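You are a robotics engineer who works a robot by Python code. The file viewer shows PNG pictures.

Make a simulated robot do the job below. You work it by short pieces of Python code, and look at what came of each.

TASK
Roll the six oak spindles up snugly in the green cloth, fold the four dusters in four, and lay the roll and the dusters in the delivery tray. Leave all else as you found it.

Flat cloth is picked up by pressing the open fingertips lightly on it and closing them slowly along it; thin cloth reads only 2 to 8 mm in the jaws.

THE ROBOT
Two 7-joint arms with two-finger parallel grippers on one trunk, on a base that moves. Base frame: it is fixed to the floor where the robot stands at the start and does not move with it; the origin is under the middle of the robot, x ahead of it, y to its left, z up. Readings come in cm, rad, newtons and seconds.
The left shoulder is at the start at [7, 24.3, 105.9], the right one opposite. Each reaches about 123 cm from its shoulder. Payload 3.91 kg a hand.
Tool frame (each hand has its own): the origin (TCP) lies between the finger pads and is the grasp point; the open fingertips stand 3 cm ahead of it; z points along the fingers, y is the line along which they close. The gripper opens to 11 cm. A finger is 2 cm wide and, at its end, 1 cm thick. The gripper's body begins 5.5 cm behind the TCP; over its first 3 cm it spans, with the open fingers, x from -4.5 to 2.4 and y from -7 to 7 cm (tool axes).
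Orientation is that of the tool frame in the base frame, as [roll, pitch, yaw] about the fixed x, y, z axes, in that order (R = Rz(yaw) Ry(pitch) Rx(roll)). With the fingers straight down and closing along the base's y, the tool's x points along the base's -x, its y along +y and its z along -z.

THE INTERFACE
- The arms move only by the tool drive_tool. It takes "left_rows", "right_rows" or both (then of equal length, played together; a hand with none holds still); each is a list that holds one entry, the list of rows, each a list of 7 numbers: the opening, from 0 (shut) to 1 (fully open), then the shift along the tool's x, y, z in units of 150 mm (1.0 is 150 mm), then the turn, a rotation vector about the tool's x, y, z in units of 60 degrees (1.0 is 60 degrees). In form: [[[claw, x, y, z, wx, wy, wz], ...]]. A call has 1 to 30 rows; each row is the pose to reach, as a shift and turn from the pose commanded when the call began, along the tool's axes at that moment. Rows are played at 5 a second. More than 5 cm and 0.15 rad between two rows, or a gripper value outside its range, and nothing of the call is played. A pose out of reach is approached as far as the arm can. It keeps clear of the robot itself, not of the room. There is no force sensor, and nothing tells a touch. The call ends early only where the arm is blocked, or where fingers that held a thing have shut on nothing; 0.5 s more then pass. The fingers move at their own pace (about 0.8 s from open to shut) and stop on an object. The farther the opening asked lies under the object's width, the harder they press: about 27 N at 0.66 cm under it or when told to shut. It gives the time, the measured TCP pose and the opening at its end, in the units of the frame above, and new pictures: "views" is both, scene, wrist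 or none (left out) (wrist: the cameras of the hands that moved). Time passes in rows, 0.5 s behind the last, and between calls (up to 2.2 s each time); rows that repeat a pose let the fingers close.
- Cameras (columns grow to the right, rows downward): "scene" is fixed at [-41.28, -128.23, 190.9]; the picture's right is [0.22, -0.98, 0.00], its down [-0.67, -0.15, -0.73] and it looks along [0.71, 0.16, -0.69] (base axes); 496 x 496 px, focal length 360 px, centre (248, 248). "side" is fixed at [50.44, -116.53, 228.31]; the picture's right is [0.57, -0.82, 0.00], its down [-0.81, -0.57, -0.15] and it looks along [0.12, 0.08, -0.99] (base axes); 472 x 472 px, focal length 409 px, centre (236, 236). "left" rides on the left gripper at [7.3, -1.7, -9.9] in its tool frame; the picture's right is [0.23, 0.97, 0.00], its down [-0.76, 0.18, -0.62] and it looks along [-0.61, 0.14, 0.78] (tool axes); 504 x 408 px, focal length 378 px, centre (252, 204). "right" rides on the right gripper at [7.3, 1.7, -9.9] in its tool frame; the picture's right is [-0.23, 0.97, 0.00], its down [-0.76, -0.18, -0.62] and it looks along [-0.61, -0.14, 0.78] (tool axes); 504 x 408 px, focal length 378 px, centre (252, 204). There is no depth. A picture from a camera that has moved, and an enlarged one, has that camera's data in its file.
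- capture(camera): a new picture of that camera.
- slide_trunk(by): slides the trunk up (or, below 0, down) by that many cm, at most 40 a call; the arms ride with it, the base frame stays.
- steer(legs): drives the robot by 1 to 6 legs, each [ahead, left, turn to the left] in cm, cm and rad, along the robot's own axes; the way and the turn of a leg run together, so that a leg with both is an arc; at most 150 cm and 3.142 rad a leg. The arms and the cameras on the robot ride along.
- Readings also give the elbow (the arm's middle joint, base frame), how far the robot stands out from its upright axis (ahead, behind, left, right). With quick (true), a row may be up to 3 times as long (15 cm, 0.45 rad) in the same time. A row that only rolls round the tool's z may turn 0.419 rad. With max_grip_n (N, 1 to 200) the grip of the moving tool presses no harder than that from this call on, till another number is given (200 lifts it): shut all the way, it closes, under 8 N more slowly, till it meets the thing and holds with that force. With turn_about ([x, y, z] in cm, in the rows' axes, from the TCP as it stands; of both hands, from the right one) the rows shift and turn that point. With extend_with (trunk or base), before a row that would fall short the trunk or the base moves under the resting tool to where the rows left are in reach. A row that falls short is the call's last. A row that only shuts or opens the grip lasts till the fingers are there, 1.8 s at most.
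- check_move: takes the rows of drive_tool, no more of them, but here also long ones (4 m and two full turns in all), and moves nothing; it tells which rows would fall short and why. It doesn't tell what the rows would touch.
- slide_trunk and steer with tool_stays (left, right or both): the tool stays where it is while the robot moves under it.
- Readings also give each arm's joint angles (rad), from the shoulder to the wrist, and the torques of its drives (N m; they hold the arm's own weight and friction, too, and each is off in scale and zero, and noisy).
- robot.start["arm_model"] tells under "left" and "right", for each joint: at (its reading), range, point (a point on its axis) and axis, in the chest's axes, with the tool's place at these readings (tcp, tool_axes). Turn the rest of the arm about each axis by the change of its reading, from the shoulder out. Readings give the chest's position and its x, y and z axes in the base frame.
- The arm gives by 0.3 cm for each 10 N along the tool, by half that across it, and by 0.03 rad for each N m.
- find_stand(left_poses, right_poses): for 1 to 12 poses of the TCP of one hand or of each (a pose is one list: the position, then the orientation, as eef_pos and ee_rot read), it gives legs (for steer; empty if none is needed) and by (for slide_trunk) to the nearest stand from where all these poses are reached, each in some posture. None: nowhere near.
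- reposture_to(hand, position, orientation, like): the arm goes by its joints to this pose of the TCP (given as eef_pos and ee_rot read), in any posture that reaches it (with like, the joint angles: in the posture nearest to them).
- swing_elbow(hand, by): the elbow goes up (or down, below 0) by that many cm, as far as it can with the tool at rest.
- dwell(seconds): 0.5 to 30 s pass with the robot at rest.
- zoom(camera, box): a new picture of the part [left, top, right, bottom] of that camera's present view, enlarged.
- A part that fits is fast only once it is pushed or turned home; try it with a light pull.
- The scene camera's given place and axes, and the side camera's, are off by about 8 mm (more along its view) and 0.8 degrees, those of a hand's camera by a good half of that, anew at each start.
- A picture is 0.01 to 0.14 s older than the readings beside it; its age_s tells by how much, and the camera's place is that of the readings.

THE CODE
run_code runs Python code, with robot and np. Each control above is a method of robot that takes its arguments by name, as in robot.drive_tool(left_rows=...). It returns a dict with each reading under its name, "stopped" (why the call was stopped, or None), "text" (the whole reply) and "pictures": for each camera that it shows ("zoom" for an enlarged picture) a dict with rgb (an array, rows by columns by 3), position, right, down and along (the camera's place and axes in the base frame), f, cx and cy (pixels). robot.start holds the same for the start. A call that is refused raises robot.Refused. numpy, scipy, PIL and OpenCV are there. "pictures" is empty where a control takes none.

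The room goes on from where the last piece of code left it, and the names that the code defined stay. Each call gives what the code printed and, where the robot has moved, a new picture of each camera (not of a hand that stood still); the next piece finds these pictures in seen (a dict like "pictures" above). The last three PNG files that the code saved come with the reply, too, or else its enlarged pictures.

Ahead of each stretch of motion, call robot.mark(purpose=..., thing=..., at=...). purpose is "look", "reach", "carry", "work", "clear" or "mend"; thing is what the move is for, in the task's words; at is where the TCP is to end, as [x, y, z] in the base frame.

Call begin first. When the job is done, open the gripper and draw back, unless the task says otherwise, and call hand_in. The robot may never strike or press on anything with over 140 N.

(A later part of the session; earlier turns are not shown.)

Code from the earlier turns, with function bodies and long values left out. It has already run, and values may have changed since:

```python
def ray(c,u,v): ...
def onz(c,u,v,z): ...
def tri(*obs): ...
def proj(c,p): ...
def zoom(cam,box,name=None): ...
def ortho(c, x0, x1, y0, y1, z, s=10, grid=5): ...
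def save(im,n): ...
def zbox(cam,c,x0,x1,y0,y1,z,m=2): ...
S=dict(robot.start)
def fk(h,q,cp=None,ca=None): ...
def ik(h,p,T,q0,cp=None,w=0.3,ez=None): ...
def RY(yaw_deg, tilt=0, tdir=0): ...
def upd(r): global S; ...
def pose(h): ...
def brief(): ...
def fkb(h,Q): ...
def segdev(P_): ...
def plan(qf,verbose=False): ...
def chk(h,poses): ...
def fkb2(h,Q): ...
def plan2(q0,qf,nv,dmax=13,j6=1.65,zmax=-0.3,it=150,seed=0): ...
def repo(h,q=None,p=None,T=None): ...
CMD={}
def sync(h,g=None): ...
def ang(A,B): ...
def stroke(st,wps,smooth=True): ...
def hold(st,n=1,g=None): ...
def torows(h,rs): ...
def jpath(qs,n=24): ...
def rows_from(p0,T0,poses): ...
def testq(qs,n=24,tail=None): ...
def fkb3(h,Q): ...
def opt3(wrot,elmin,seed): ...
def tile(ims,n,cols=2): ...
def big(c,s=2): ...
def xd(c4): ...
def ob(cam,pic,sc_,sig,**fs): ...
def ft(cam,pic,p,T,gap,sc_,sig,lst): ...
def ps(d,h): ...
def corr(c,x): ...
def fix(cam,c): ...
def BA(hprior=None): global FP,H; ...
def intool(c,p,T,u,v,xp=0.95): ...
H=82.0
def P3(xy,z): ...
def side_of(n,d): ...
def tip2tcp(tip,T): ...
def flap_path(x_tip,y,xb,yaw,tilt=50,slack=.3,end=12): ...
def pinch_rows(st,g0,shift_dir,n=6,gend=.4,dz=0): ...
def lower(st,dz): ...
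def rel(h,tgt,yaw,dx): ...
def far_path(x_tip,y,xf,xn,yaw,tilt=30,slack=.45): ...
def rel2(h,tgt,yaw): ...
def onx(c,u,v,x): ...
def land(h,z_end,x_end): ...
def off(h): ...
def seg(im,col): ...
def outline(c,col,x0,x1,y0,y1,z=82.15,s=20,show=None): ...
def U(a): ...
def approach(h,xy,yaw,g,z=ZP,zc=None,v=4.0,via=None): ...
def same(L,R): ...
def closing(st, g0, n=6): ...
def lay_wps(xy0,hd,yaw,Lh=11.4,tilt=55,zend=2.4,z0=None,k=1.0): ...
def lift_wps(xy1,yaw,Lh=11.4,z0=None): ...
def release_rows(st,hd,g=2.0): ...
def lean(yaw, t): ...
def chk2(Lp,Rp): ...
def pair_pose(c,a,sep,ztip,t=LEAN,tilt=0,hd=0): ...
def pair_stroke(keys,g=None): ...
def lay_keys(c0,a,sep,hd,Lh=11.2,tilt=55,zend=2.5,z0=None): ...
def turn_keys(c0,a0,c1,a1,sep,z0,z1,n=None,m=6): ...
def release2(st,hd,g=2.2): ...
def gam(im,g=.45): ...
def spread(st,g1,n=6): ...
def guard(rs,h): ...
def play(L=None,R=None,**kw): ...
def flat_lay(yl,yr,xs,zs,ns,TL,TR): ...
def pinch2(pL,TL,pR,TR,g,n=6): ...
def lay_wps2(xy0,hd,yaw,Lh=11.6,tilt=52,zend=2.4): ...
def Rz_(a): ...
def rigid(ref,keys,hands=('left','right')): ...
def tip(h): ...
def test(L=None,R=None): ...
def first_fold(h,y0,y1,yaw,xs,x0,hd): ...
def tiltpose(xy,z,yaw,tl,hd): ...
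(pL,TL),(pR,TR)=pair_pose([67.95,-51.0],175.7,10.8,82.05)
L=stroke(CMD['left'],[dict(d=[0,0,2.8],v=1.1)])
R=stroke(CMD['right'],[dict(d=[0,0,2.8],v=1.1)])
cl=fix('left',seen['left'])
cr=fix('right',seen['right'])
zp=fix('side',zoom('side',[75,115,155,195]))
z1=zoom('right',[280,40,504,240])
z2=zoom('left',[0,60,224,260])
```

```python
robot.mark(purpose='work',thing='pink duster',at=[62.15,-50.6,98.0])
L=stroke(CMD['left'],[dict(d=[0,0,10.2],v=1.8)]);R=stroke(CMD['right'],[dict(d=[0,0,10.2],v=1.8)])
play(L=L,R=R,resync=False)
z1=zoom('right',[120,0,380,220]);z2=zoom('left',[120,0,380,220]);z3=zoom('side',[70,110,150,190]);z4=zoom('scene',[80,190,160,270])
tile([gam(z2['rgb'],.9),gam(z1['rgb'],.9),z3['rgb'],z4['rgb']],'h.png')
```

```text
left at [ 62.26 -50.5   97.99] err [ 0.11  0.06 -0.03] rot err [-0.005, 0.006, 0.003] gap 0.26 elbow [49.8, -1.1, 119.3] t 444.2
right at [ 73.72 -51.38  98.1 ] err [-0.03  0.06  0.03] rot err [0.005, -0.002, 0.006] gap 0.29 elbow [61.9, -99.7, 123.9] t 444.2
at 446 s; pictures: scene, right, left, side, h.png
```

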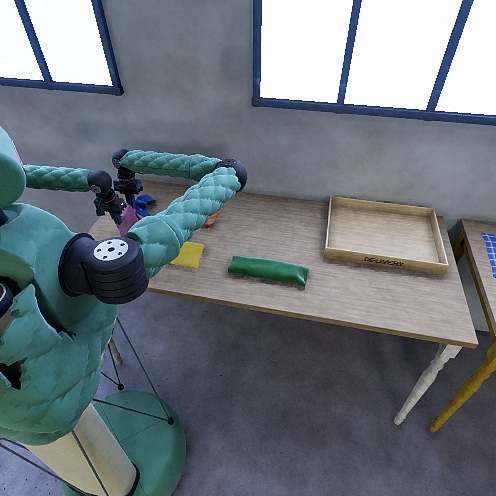

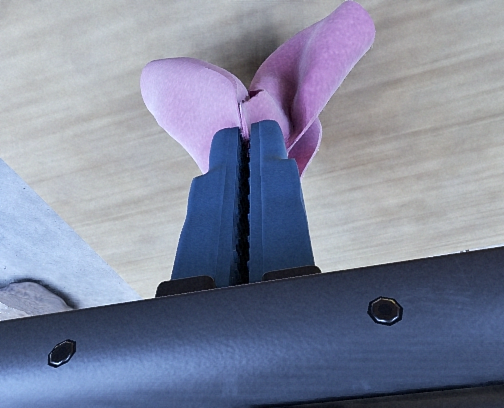

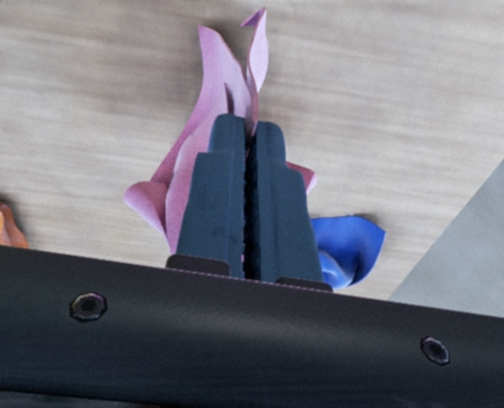

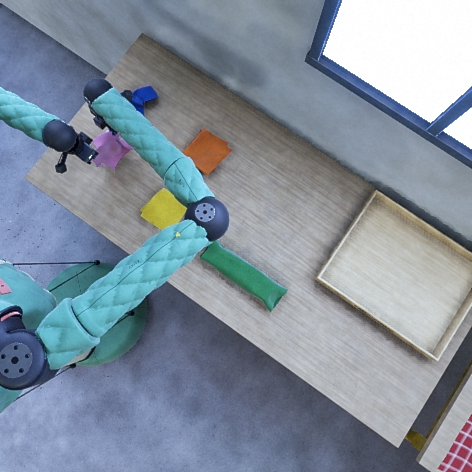

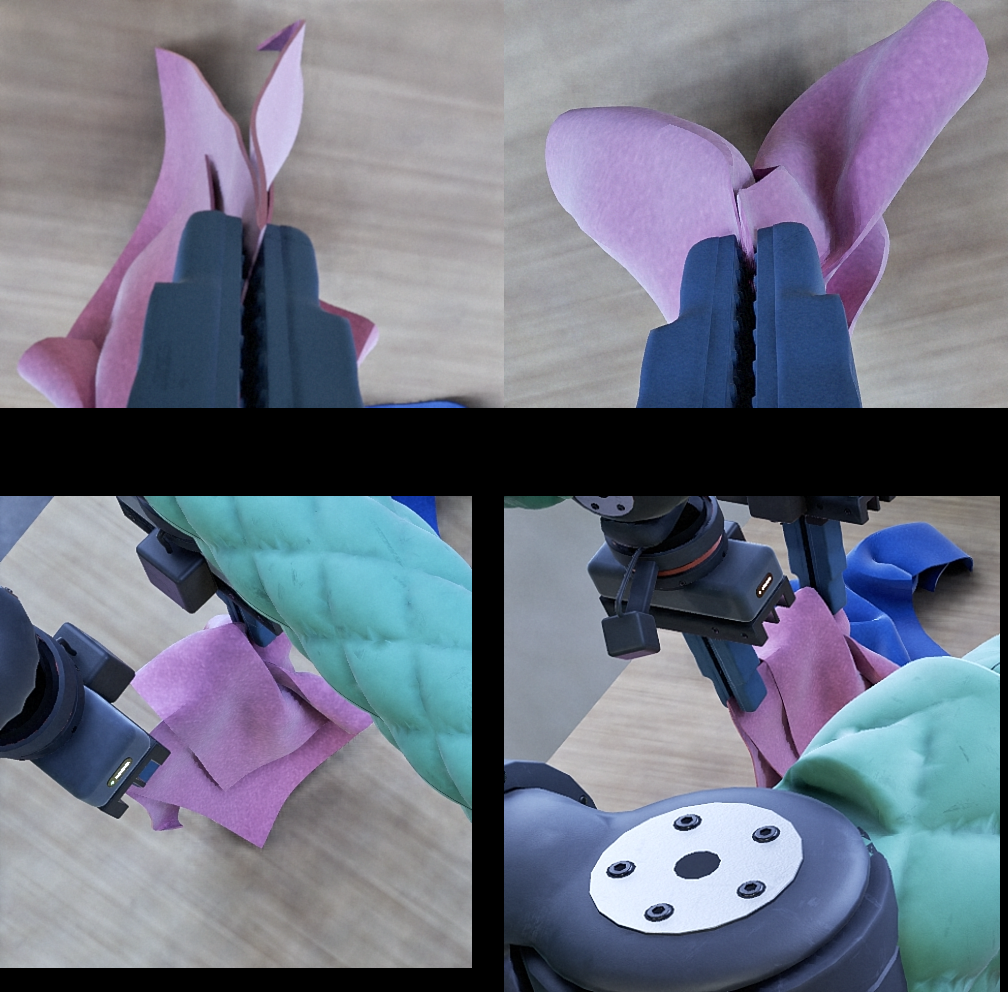

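```python
ref=(tip('left')+tip('right'))/2;print(ref)
c1=np.array([49.0,-48.0])
keys=[]
for i in range(1,7):
    f=i/6;xy=ref[:2]+(c1-ref[:2])*f**1.6
    keys.append((P3(xy,ref[2]+.8*min(1,2*f)),-85.7*f,0,0,2.2))
keys.append((P3(c1,ref[2]+.3),-85.7,0,0,1.5))
Lh=11.5;zend=2.6
for s,z,f,n in((2,Lh,.08,1.8),(6.5,Lh-1.9,.28,2.6),(10.5,Lh*.55,.55,2.4),(14,zend+1.3,.85,2.4),(16.5,zend,1,2)):
    keys.append((P3(c1+s*U(0),H+z),-85.7,52*f,0,n))
L,R=rigid(ref,keys)
test(L,R)
robot.mark(purpose='work',thing='pink duster',at=L[-1][0].round(1).tolist())
play(L=L,R=R,resync=False)
zp=fix('side',zoom('side',[55,120,135,200]));z1=zoom('right',[160,0,400,200]);z2=zoom('left',[100,0,340,200])
tile([gam(z2['rgb'],.9),gam(z1['rgb'],.9),ortho(zp,48,74,-61,-35,82.8,19)],'h.png')
```

```text
[ 67.95 -51.    95.07]
left 28 rows; max step 2.38 0.113
right 28 rows; max step 2.75 0.113
every row is in reach
left at [ 67.83 -42.17  86.31] err [ 0.01  0.01 -0.1 ] rot err [0.001, 0.002, 0.007] gap 0.26 elbow [50.7, -3.6, 114.7] t 452.0
right at [ 67.79 -53.75  86.45] err [-0.07  0.07  0.01] rot err [-0.003, -0.009, 0.001] gap 0.29 elbow [58.9, -100.0, 109.7] t 452.0
at 452 s; pictures: scene, right, left, side, h.png
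```

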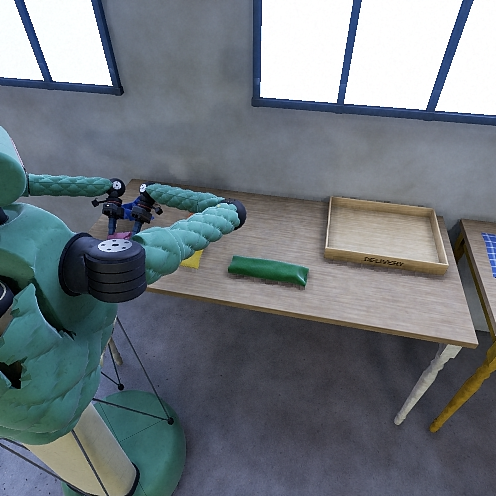

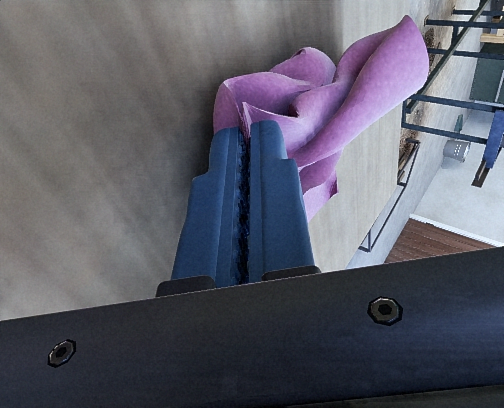

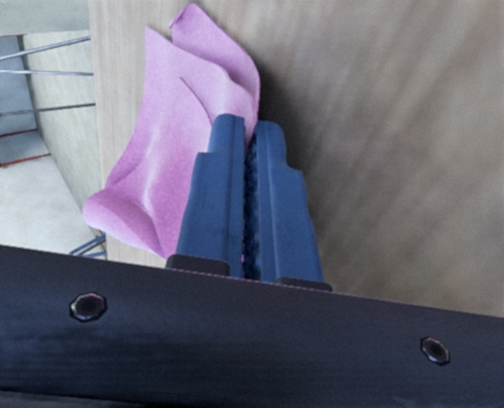

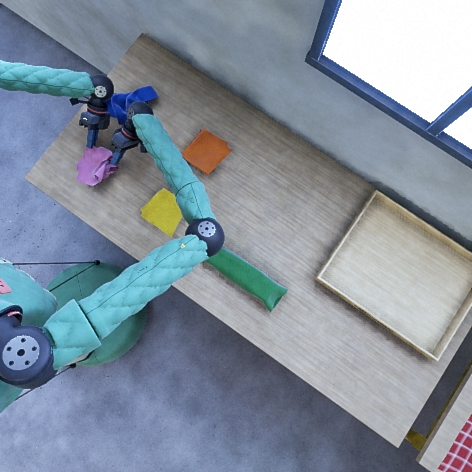

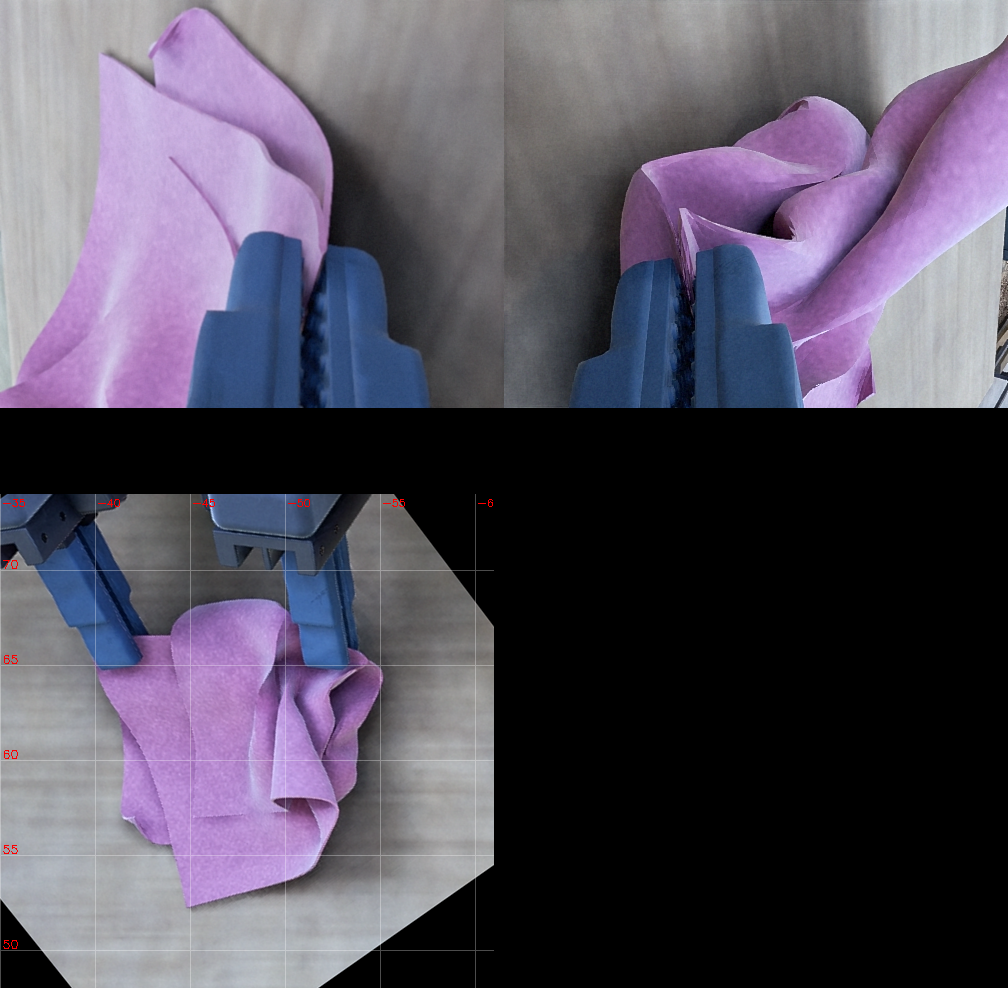

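```python
robot.mark(purpose='mend',thing='pink duster: open it out again',at=[54.7,-46.2,88.5])
u=np.array([1,0,0.])
aL=stroke(CMD['left'],[dict(d=.9*u,g=2.2,n=3)],smooth=False);aR=stroke(CMD['right'],[dict(d=.9*u,g=2.2,n=3)],smooth=False)
L=aL+stroke(aL[-1],[dict(d=2.8*u+[0,.8,1.4],n=2.4),dict(d=[0,0,5],n=2),dict(p=[60,-44,94],T=RY(125,12,0),g=3.5,n=7),dict(p=[54.7,-46.2,91],T=RY(152),n=4),dict(p=[54.7,-46.2,88.7],n=2)])
R=aR+stroke(aR[-1],[dict(d=2.8*u+[0,-.8,1.4],n=2.4),dict(d=[0,-2,5],n=2),dict(p=[66,-72,99],T=lean(-90,35),g=3,n=9),dict(p=[62,-76,102],T=lean(-90,55),n=4)])
L,R=same(L,R)
test(L,R)
play(L=L,R=R,resync=False)
cl=fix('left',robot.capture(camera='left')['pictures']['left'])
zp=fix('side',zoom('side',[55,120,135,200]))
tile([ortho(cl,48,64,-55,-38,82.5,30,grid=2),ortho(zp,48,74,-61,-35,82.6,19)],'h.png')
```

```text
left 23 rows; max step 1.94 0.124
right 23 rows; max step 2.22 0.109
every row is in reach
left at [ 54.76 -46.16  88.72] err [0.06 0.04 0.02] rot err [-0.0, 0.003, 0.003] gap 3.39 elbow [47.1, 2.0, 120.6] t 457.7
right at [ 62.   -75.96 102.  ] err [0.   0.04 0.  ] rot err [-0.004, -0.004, 0.005] gap 3.07 elbow [33.1, -132.8, 116.7] t 457.7
at 458 s; pictures: scene, right, left, side, h.png
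```

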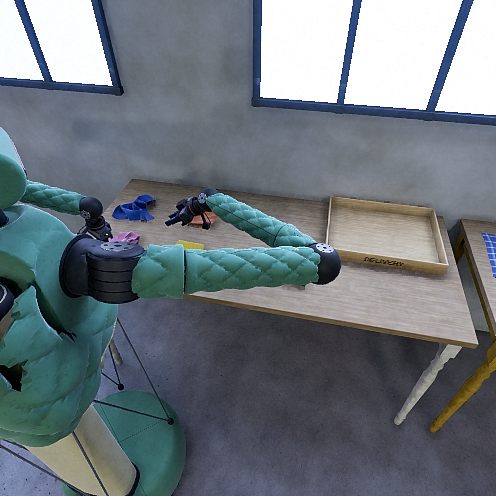

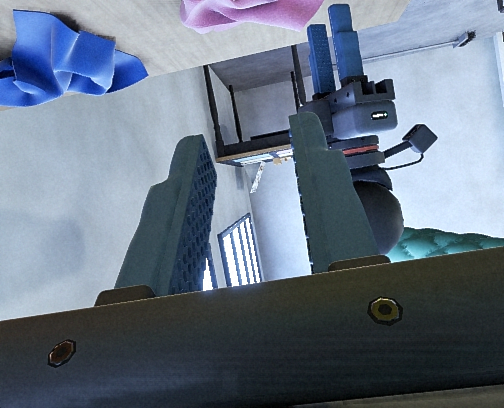

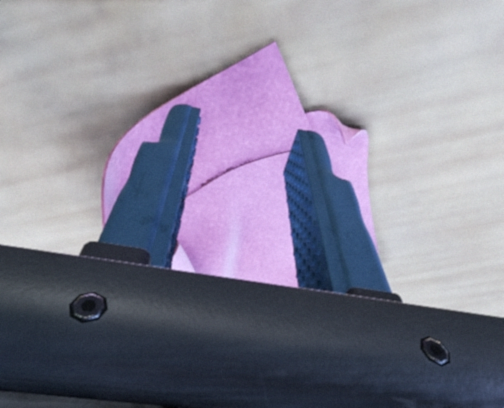

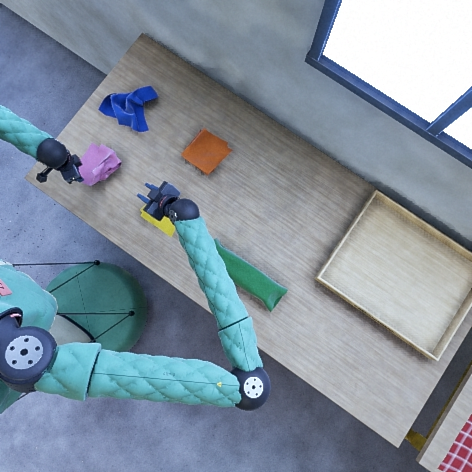

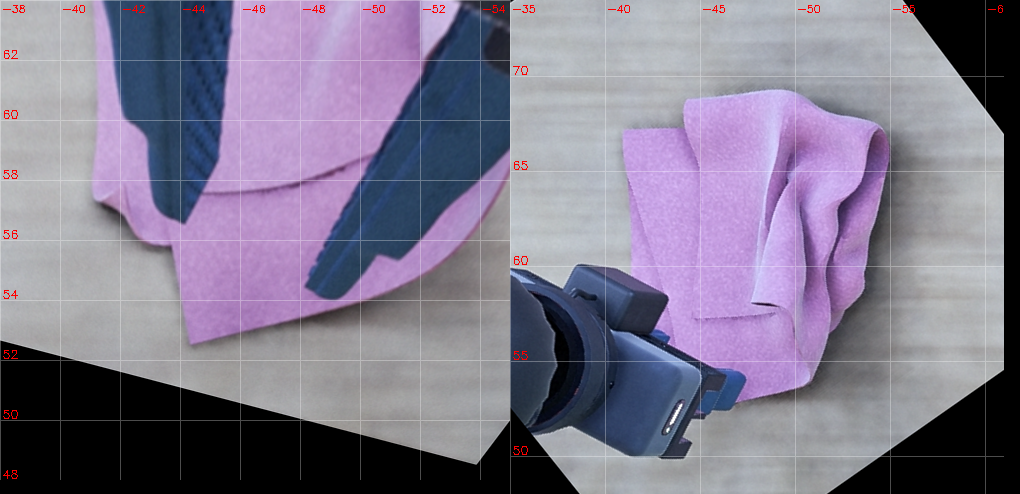

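```python
robot.mark(purpose='mend',thing='pink duster: hang it by one corner',at=[61,-47,126])
T=RY(163);p=np.array([54.45,-46.5,84.9])
L=stroke(CMD['left'],[dict(p=p+[0,0,1.2],T=T,v=1.2),dict(p=p,v=.6)]);L+=[(p,T,3.4*(1-i/6)) for i in range(1,7)]
play(L=L,resync=False)
assert S['left_finger_gap']>.12
L=stroke(CMD['left'],[dict(d=[0,0,2.5],v=1.3),dict(p=[57,-46.5,100],v=3),dict(p=[61,-47,122],v=3.4),dict(p=[61,-47,126],v=2)])
R=stroke(CMD['right'],[dict(p=[61,-78,101],T=lean(-90,68),n=12)])
L,R=same(L,R);test(L,R)
play(L=L,R=R,resync=False)
```

```text
left at [ 54.49 -46.41  85.24] err [0.04 0.09 0.34] rot err [0.001, 0.004, 0.005] gap 0.58 elbow [47.2, 1.4, 118.3] t 465.4
left 17 rows; max step 3.35 0.0
right 17 rows; max step 0.2 0.019
every row is in reach
left at [ 61.19 -46.9  125.94] err [ 0.19  0.1  -0.06] rot err [0.001, 0.005, 0.007] gap 0.23 elbow [46.9, 1.0, 138.6] t 469.3
right at [ 60.96 -77.92 100.96] err [-0.04  0.08 -0.04] rot err [-0.004, 0.001, 0.005] gap 3.07 elbow [28.9, -134.0, 114.4] t 469.3
at 470 s; pictures: scene, right, left, side
```

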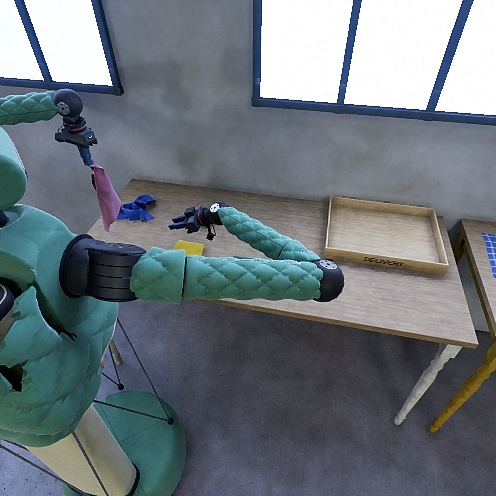

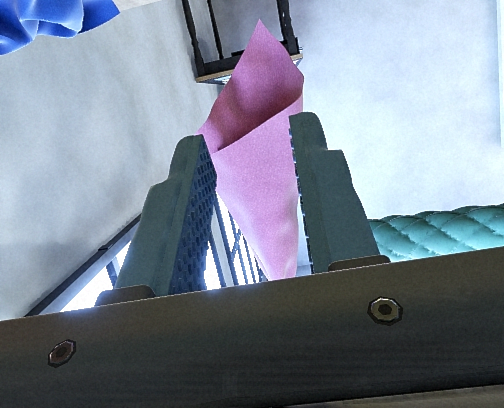

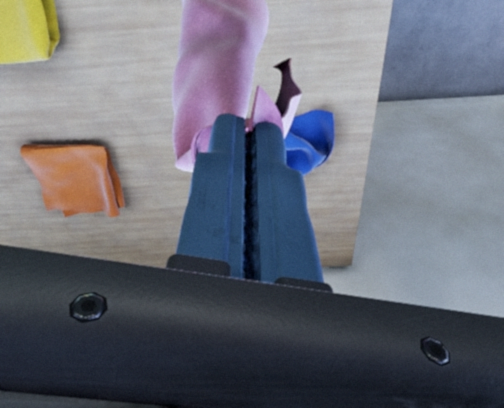

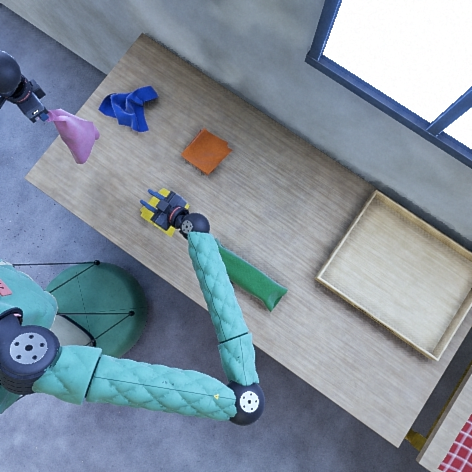

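```python
za=fix('side',zoom('side',[35,95,115,175]));zb=fix('scene',zoom('scene',[60,150,150,240]));zc=fix('right',zoom('right',[110,10,400,290]));zd=fix('left',zoom('left',[150,0,370,180]))
tile([za['rgb'],zb['rgb'],zc['rgb'],zd['rgb']],'h.png')
print([z['rgb'].shape for z in(za,zb,zc,zd)])
```

```text
[(472, 472, 3), (496, 496, 3), (408, 504, 3), (408, 504, 3)]
at 472 s; pictures: h.png
```

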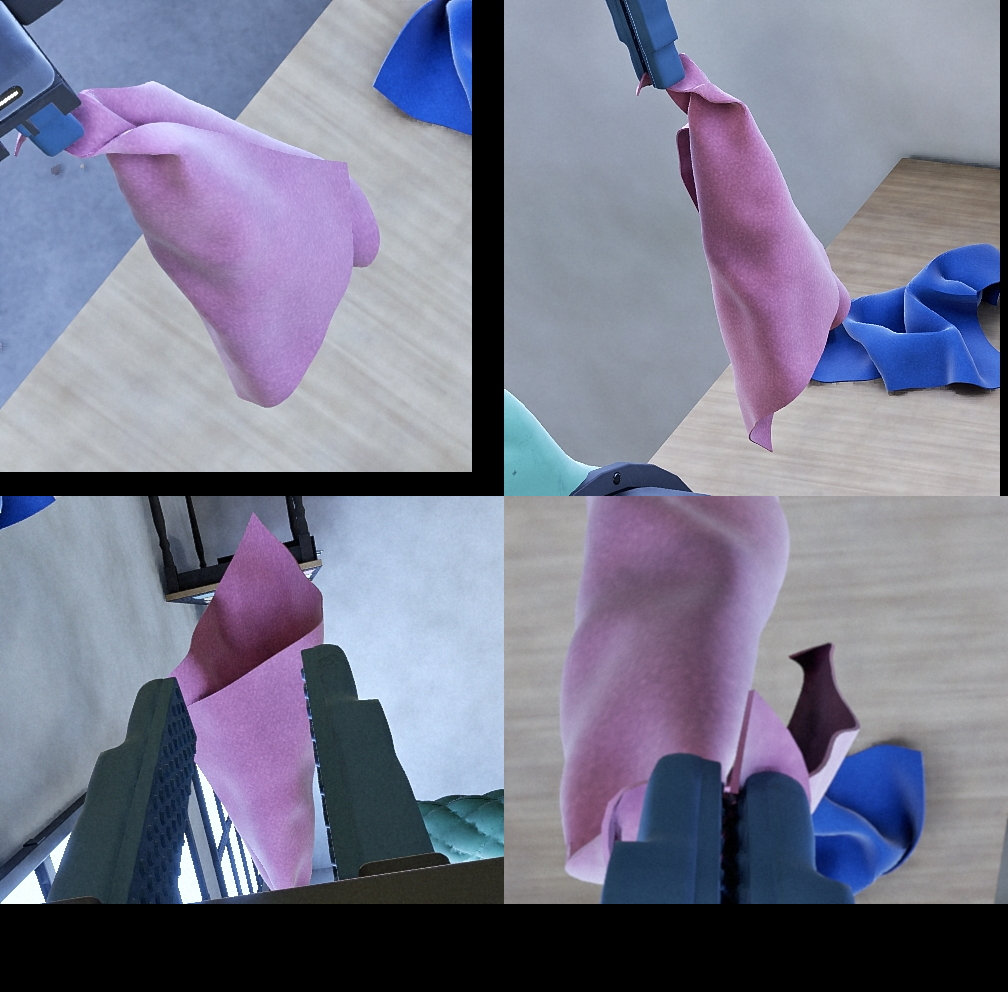

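```python
print('C',tri((za,347,162),(zb,334,283),(zc,186,208)))
print('C2',tri((za,347,162),(zc,186,208)),tri((za,347,162),(zb,334,283)))
print('D',tri((zb,268,451),(zc,253,17)))
print('bottom fold',tri((za,270,406),(zb,268,412),(zc,320,125)))
print('top',tri((za,180,156),(zb,243,106)))
Cc=tri((za,347,162),(zb,334,283),(zc,186,208))[0]
print(proj(zd,Cc))
z5=fix('scene',zoom('scene',[105,190,135,220]));z6=fix('side',zoom('side',[82,112,108,138]));z7=fix('right',zoom('right',[170,110,250,190]))
tile([z5['rgb'],z6['rgb'],gam(z7['rgb'],.7)],'h.png')
```

```text
C (array([ 69.42, -48.56, 102.35]), [1.48, 1.48, 0.99])
C2 (array([ 69.66, -47.63, 103.02]), [0.86, 0.86]) (array([ 71.21, -47.02,  99.74]), [0.93, 0.93])
D (array([ 60.97, -45.15,  90.5 ]), [0.03, 0.03])
bottom fold (array([ 57.33, -50.13,  98.61]), [0.52, 0.68, 0.54])
top (array([ 63.52, -50.61, 120.05]), [0.05, 0.05])
[197.45 255.36]
at 472 s; pictures: h.png
```

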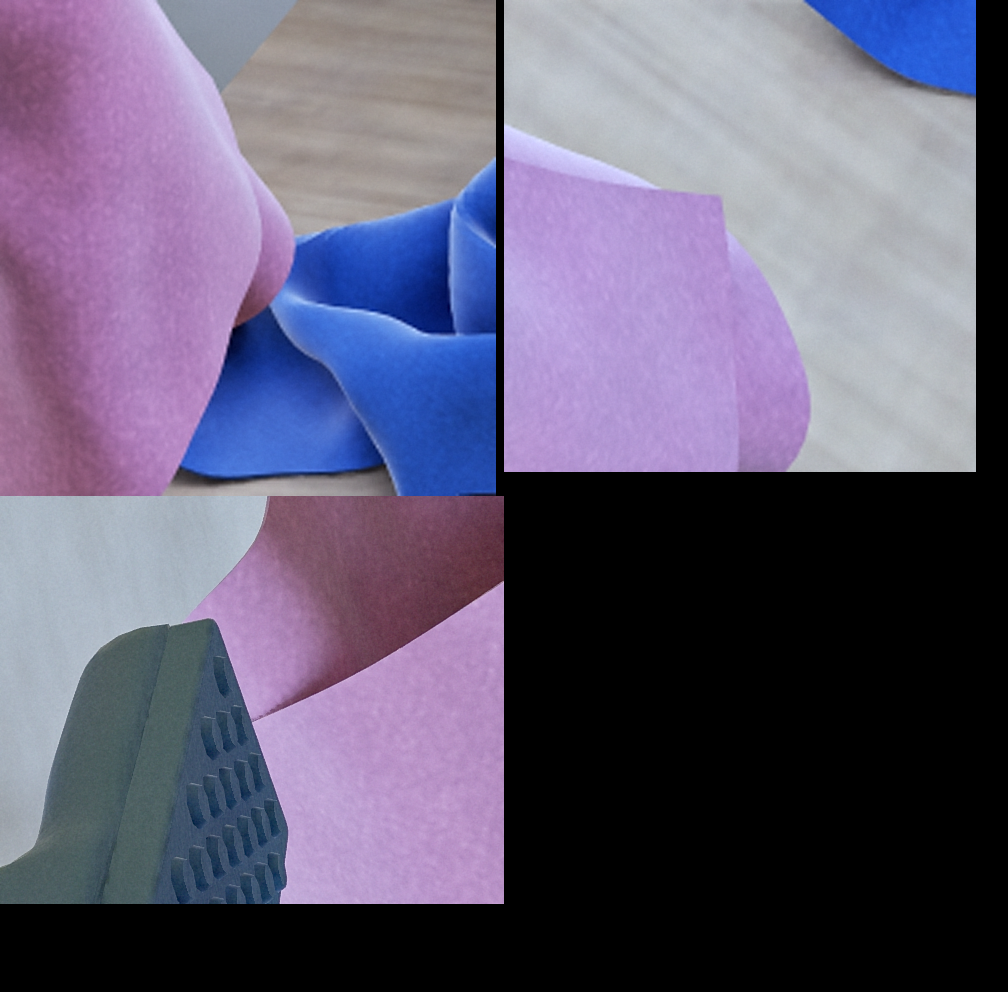

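```python
robot.mark(purpose='mend',thing='pink duster: take its next corner',at=[68,-66.5,103.5])
L=stroke(CMD['left'],[dict(T=RY(70),n=14)])
R=stroke(CMD['right'],[dict(p=[68,-66.5,103.5],T=lean(-60,80),g=4,n=14)])
L,R=same(L,R);test(L,R)
play(L=L,R=R,resync=False)
za=fix('side',zoom('side',[45,105,135,195]));zb=fix('scene',zoom('scene',[65,150,165,250]));zc=fix('right',zoom('right',[100,0,400,250]));zd=fix('left',zoom('left',[100,0,400,250]))
tile([za['rgb'],zb['rgb'],zc['rgb'],zd['rgb']],'h.png')
```

```text
left 16 rows; max step 0.0 0.116
right 16 rows; max step 0.98 0.04
every row is in reach
left at [ 61.23 -46.81 125.99] err [ 0.23  0.19 -0.01] rot err [0.0, 0.009, 0.001] gap 0.23 elbow [48.3, 0.6, 134.5] t 476.4
right at [ 67.94 -66.42 103.49] err [-0.06  0.08 -0.01] rot err [-0.003, 0.0, 0.002] gap 3.97 elbow [44.3, -121.0, 105.8] t 476.4
at 479 s; pictures: scene, right, left, side, h.png
```

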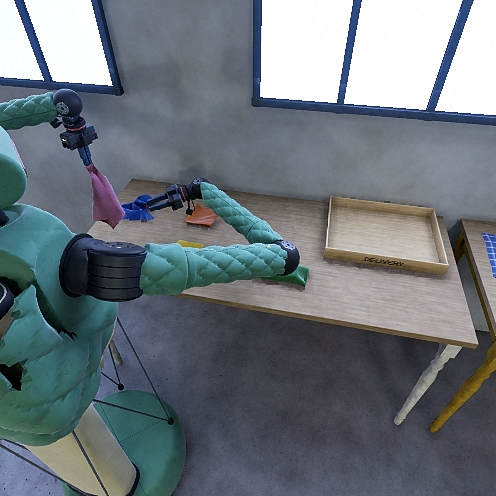

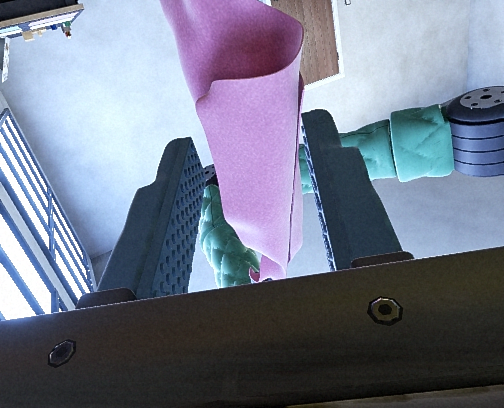

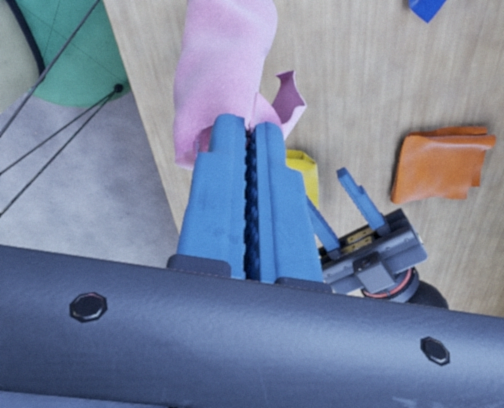

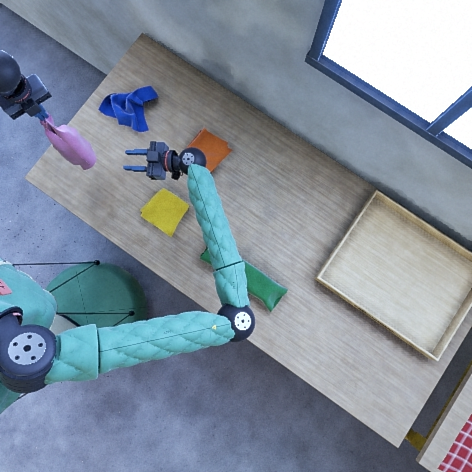

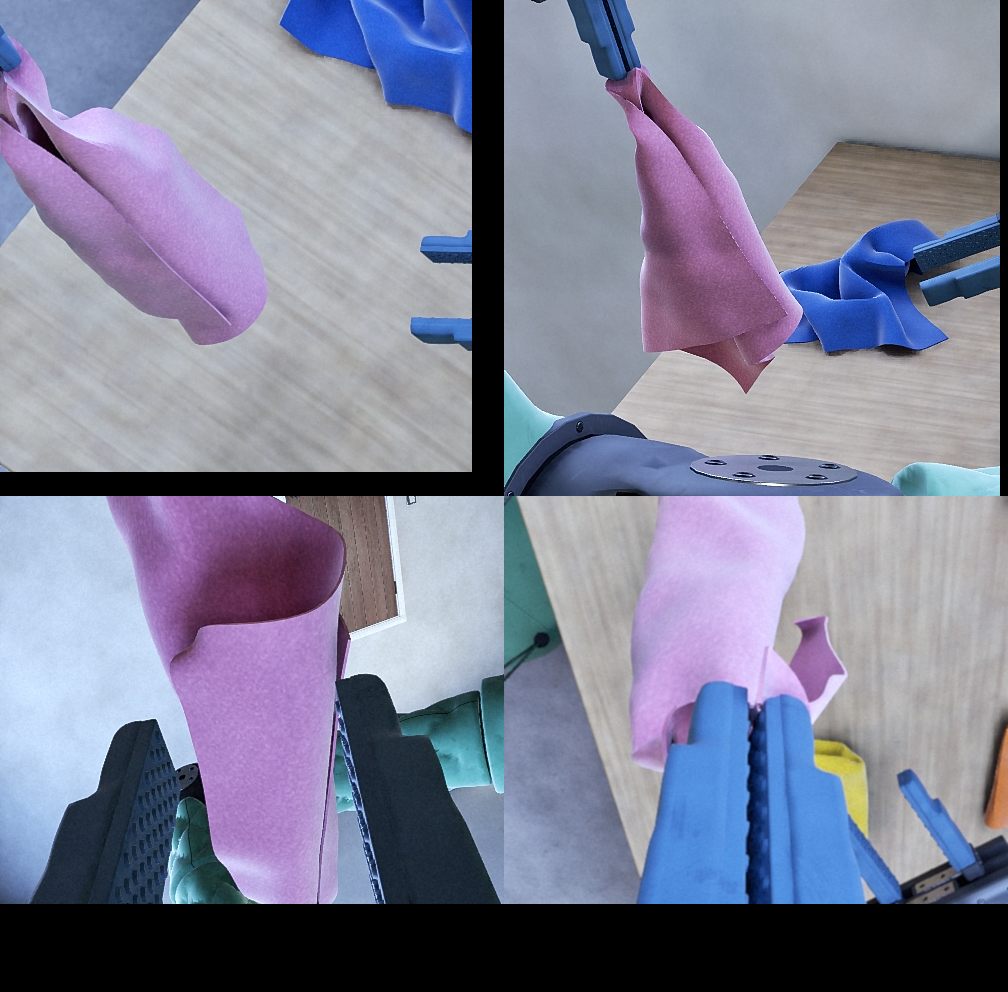

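```python
print('C',tri((za,231,324),(zb,282,320)),tri((za,231,324),(zb,282,320),(zc,350,142)))
# edge AC in the side picture, matched along epipolar lines to the edge in the scene picture
def edge3d(c1,pts1,c2,poly2):
    poly2=np.array(poly2,float);dense=np.vstack([np.linspace(a,b,30) for a,b in zip(poly2[:-1],poly2[1:])]);out=[]
    for uv in pts1:
        res=[tri((c1,*uv),(c2,*q)) for q in dense];k=int(np.argmin([r[1][0] for r in res]));out.append(res[k][0]);print(uv,dense[k].round(),res[k])
    return np.array(out)
E=edge3d(za,[(30,141),(50,156),(75,172),(120,213),(165,263),(200,297),(231,324)],zb,[(141,110),(160,130),(180,153),(205,195),(232,240),(258,283),(282,320)])
print('B fold ends',tri((zc,198,130),(zd,326,121)),tri((zc,171,166),(zd,326,121)),tri((zc,171,166),(zd,293,126)),tri((zc,198,130),(zd,293,126)))
z5=fix('side',zoom('side',[45,115,85,155]));z6=fix('scene',zoom('scene',[88,160,118,190]));z7=fix('right',zoom('right',[240,60,340,290]))
tile([gam(z5['rgb'],.8),gam(z6['rgb'],.8),gam(z7['rgb'],.8)],'h.png')
```

```text
C (array([ 57.91, -56.22, 103.9 ]), [0.11, 0.11]) (array([ 58.07, -56.06, 103.71]), [0.18, 0.13, 0.14])
(30, 141) [146. 116.] (array([ 58.68, -49.78, 121.1 ]), [0.01, 0.01])
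(50, 156) [159. 129.] (array([ 58.72, -50.47, 120.  ]), [0.0, 0.0])
(75, 172) [175. 147.] (array([ 58.9 , -51.15, 118.42]), [0.01, 0.01])
(120, 213) [204. 194.] (array([ 58.76, -52.42, 114.63]), [0.01, 0.01])
(165, 263) [235. 244.] (array([ 58.18, -54.08, 110.61]), [0.0, 0.0])
(200, 297) [259. 284.] (array([ 57.95, -55.23, 107.18]), [0.02, 0.02])
(231, 324) [280. 316.] (array([ 57.85, -56.28, 104.29]), [0.02, 0.02])
B fold ends (array([ 63.97, -52.76, 101.94]), [0.95, 0.95]) (array([ 64.51, -52.04, 103.16]), [0.27, 0.27]) (array([ 63.55, -51.75, 103.33]), [0.56, 0.56]) (array([ 62.95, -52.45, 102.09]), [0.1, 0.1])
at 479 s; pictures: h.png
```

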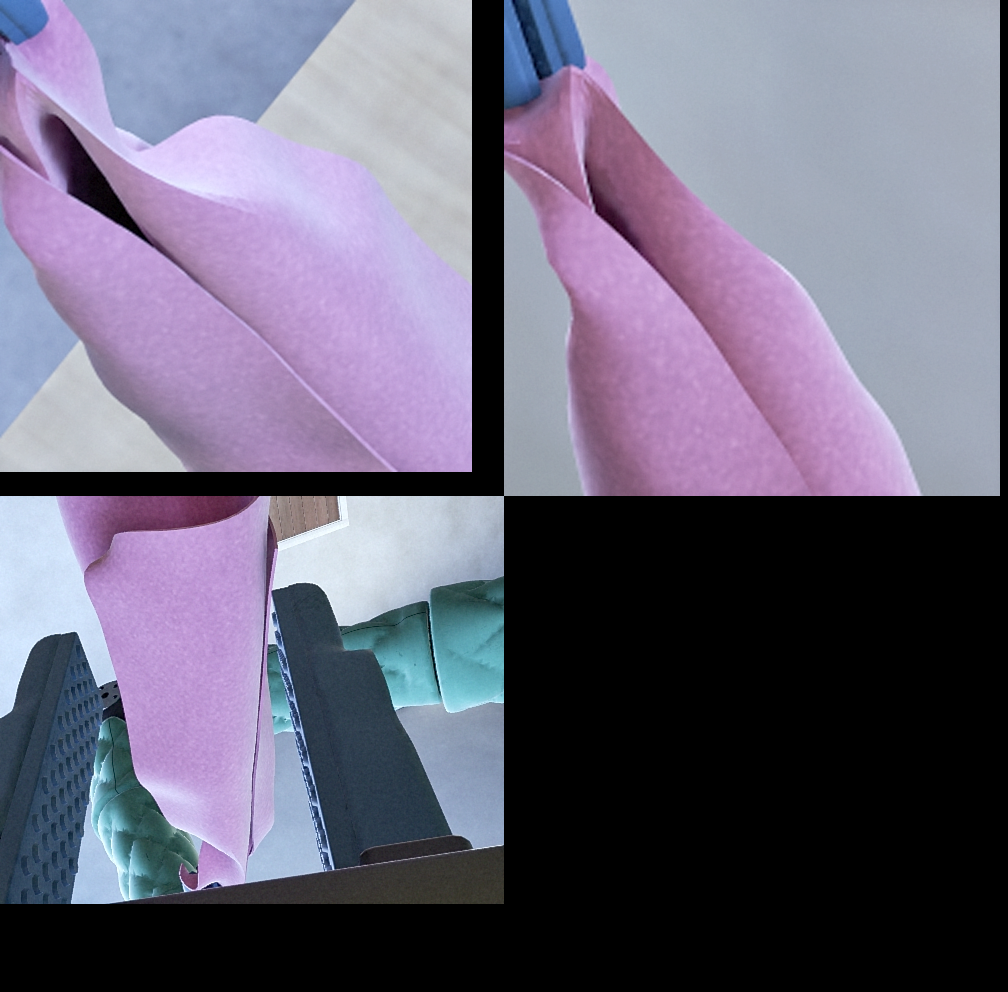

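```python
e0=np.array([58.8,-50.85,119.2]);TR=lean(-70,70);w=np.r_[U(20),0];zt=TR[:,2]
tp=e0-.85*w-1.6*zt
robot.mark(purpose='mend',thing='pink duster: take its next corner',at=tip2tcp(tp,TR).round(1).tolist())
R=stroke(CMD['right'],[dict(p=tip2tcp(tp-4*zt,TR),T=TR,g=2.4,v=2.8),dict(p=tip2tcp(tp,TR),v=1.5)])
test(None,R);play(R=R,resync=False)
za=fix('side',zoom('side',[40,110,90,160]));zb=fix('scene',zoom('scene',[85,155,125,195]));zc=fix('right',zoom('right',[140,0,360,200]))
tile([za['rgb'],zb['rgb'],zc['rgb']],'h.png')
```

```text
right 13 rows; max step 2.63 0.03
every row is in reach
right at [ 59.39 -55.12 120.84] err [-0.09  0.08  0.07] rot err [0.001, 0.001, 0.003] gap 2.38 elbow [50.9, -119.1, 117.7] t 481.7
at 482 s; pictures: scene, right, side, h.png
```

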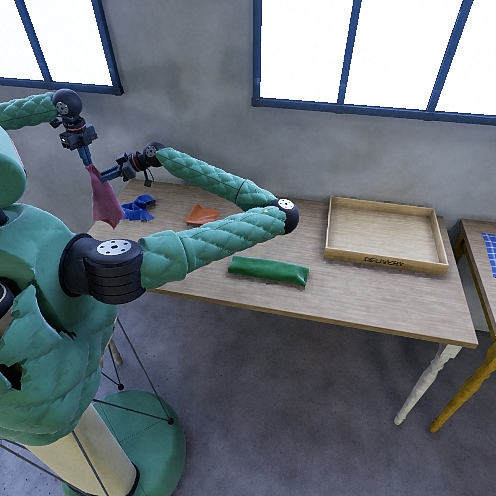

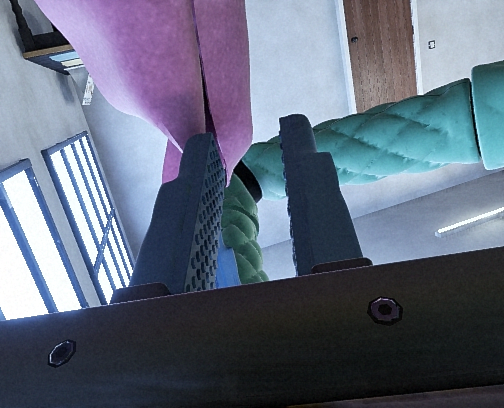

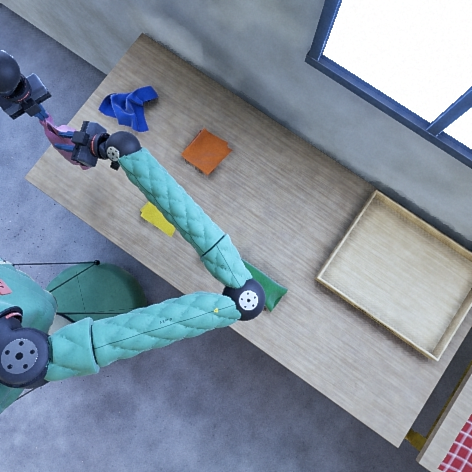

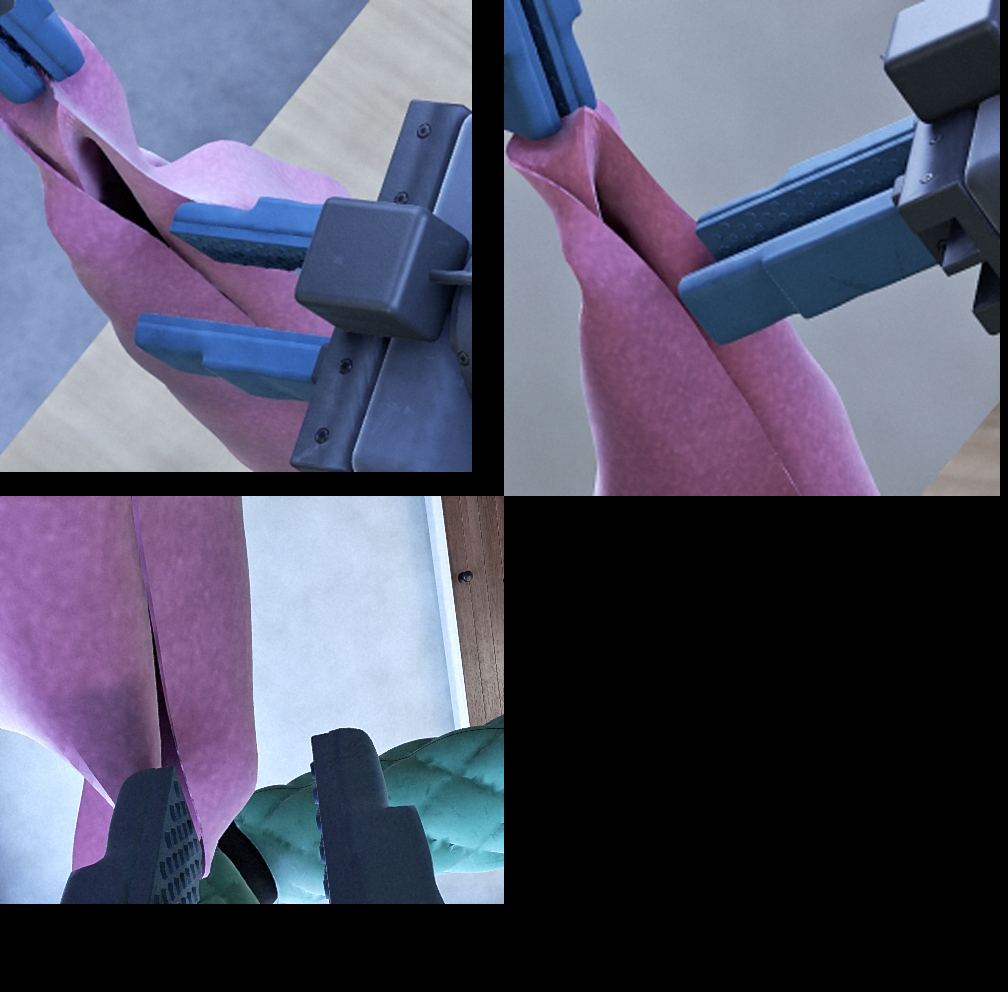

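```python
E=edge3d(za,[(60,172),(80,187),(110,208),(140,228),(165,243),(210,281)],zc,[(208,380),(204,350),(192,310),(180,272),(163,180),(150,110),(138,0)])
p,T=pose('right')
print((E-p)@T)
E2=edge3d(za,[(60,172),(80,187),(110,208),(140,228),(165,243),(210,281)],zb,[(30,170),(60,190),(98,220),(130,250),(165,290),(205,340)])
print((E2-p)@T)
```

```text
(60, 172) [194. 316.] (array([ 58.86, -47.81, 120.6 ]), [0.0, 0.0])
(80, 187) [179. 266.] (array([ 58.93, -47.79, 119.34]), [0.0, 0.0])
(110, 208) [174. 237.] (array([ 58.99, -48.47, 118.62]), [0.0, 0.0])
(140, 228) [168. 209.] (array([ 59.06, -49.18, 117.96]), [0.0, 0.0])
(165, 243) [165. 193.] (array([ 59.15, -49.88, 117.62]), [0.0, 0.0])
(210, 281) [148.  91.] (array([ 59.13, -50.61, 115.72]), [0.0, 0.0])
[[-2.17 -2.03  6.7 ]
 [-1.   -2.1   7.13]
 [-0.09 -1.92  6.76]
 [ 0.77 -1.74  6.33]
 [ 1.33 -1.58  5.8 ]
 [ 3.34 -1.31  5.81]]
(60, 172) [ 73. 200.] (array([ 58.77, -48.55, 121.77]), [0.01, 0.01])
(80, 187) [ 93. 216.] (array([ 58.78, -49.02, 121.31]), [0.01, 0.01])
(110, 208) [121. 242.] (array([ 58.84, -49.62, 120.47]), [0.0, 0.0])
(140, 228) [148. 271.] (array([ 58.94, -50.12, 119.49]), [0.0, 0.0])
(165, 243) [171. 297.] (array([ 59.07, -50.46, 118.56]), [0.01, 0.01])
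(210, 281) [205. 340.] (array([ 58.98, -51.34, 117.19]), [0.12, 0.12])
[[-3.05 -1.68  5.68]
 [-2.46 -1.53  5.42]
 [-1.48 -1.38  5.16]
 [-0.39 -1.3   5.02]
 [ 0.61 -1.31  4.99]
 [ 2.18 -0.92  4.71]]
at 482 s; pictures: none, as the robot has not moved
```

```python
e0=np.array([58.9,-49.9,119.9]);TR=lean(-78,70);w=np.r_[U(12),0];zt=TR[:,2]
tp=e0-.65*w
R=stroke(CMD['right'],[dict(p=tip2tcp(tp-1.8*zt,TR),T=TR,n=2.5),dict(p=tip2tcp(tp+1.7*zt,TR),v=.9)])
test(None,R);play(R=R,resync=False)
za=fix('side',zoom('side',[35,105,85,155]));zb=fix('scene',zoom('scene',[82,152,122,192]));zc=fix('right',zoom('right',[140,0,360,200]));zd=fix('left',zoom('left',[150,40,350,220]))
tile([za['rgb'],zb['rgb'],zc['rgb'],zd['rgb']],'h.png')
```

```text
right 9 rows; max step 0.82 0.048
every row is in reach
right at [ 58.42 -51.22 120.38] err [-0.1   0.01  0.04] rot err [0.002, -0.001, 0.005] gap 2.38 elbow [52.6, -117.6, 120.6] t 484.6
at 486 s; pictures: scene, right, side, h.png
```

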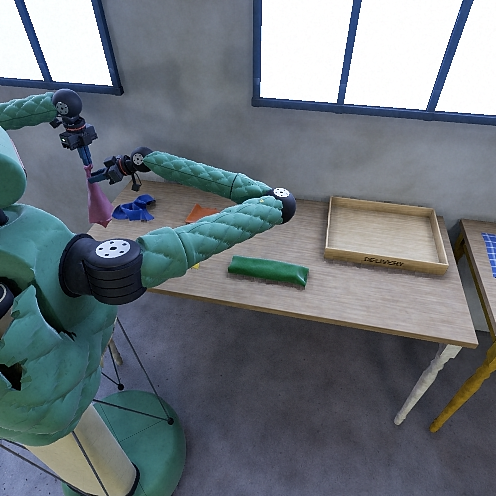

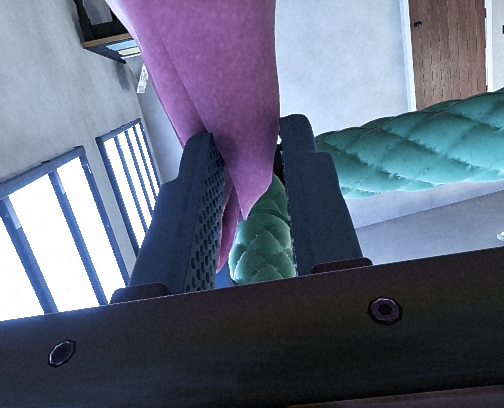

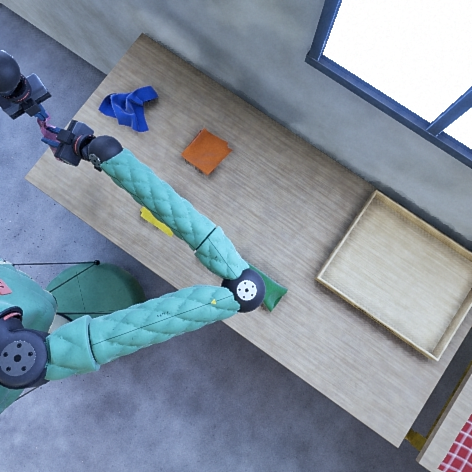

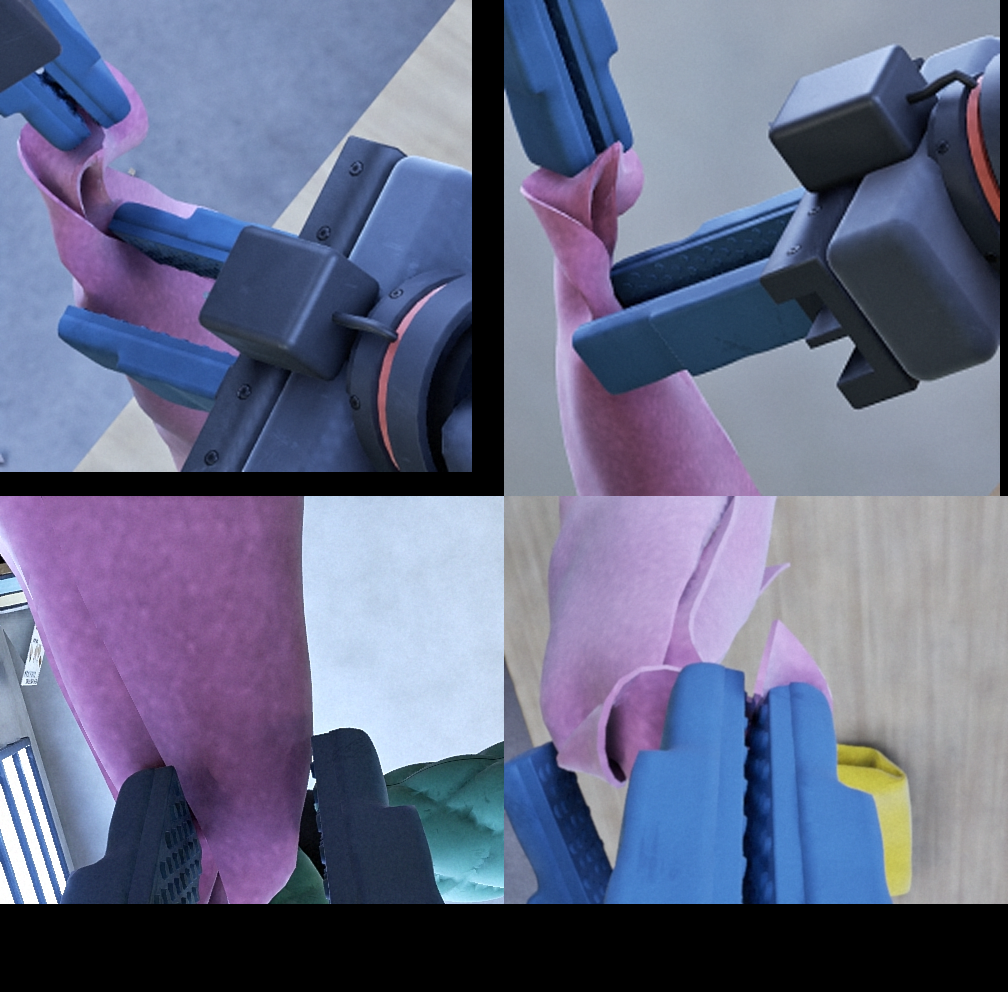

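```python
print(S['left_joint angles'],S['right_joint angles'])
print([j['range'] for j in robot.start['arm_model']['left']['joints']] if 'joints' in robot.start['arm_model']['left'] else robot.start['arm_model']['left'].keys())
p=CMD['left'][0]
for yaw in(20,-10,-40,-60):
    chk('left',[(p,RY(70+(yaw-70)*f)) for f in np.linspace(.2,1,5)])
for hd in(-40,-20,0):
    T=lean(hd,72);chk('right',[(np.array([64,-60,110]),lean(-60,72)),(tip2tcp([62,-52,105],T),T)])
```

```text
[1.737, 0.808, -1.358, 2.178, 1.859, -1.773, -0.517] [1.4, 0.726, -1.374, 2.206, 2.065, -0.574, -0.592]
dict_keys(['at', 'range', 'point', 'axis', 'slides', 'tcp', 'tool_axes'])
{'stopped': None, 'text': 'every row is in reach', 'every row is in reach': ''}
{'stopped': None, 'text': 'every row is in reach', 'every row is in reach': ''}
{'stopped': None, 'text': 'every row is in reach', 'every row is in reach': ''}
{'stopped': None, 'text': 'every row is in reach', 'every row is in reach': ''}
{'stopped': None, 'text': 'every row is in reach', 'every row is in reach': ''}
{'stopped': None, 'text': 'every row is in reach', 'every row is in reach': ''}
{'stopped': None, 'text': 'every row is in reach', 'every row is in reach': ''}
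at 486 s; pictures: scene, side
```

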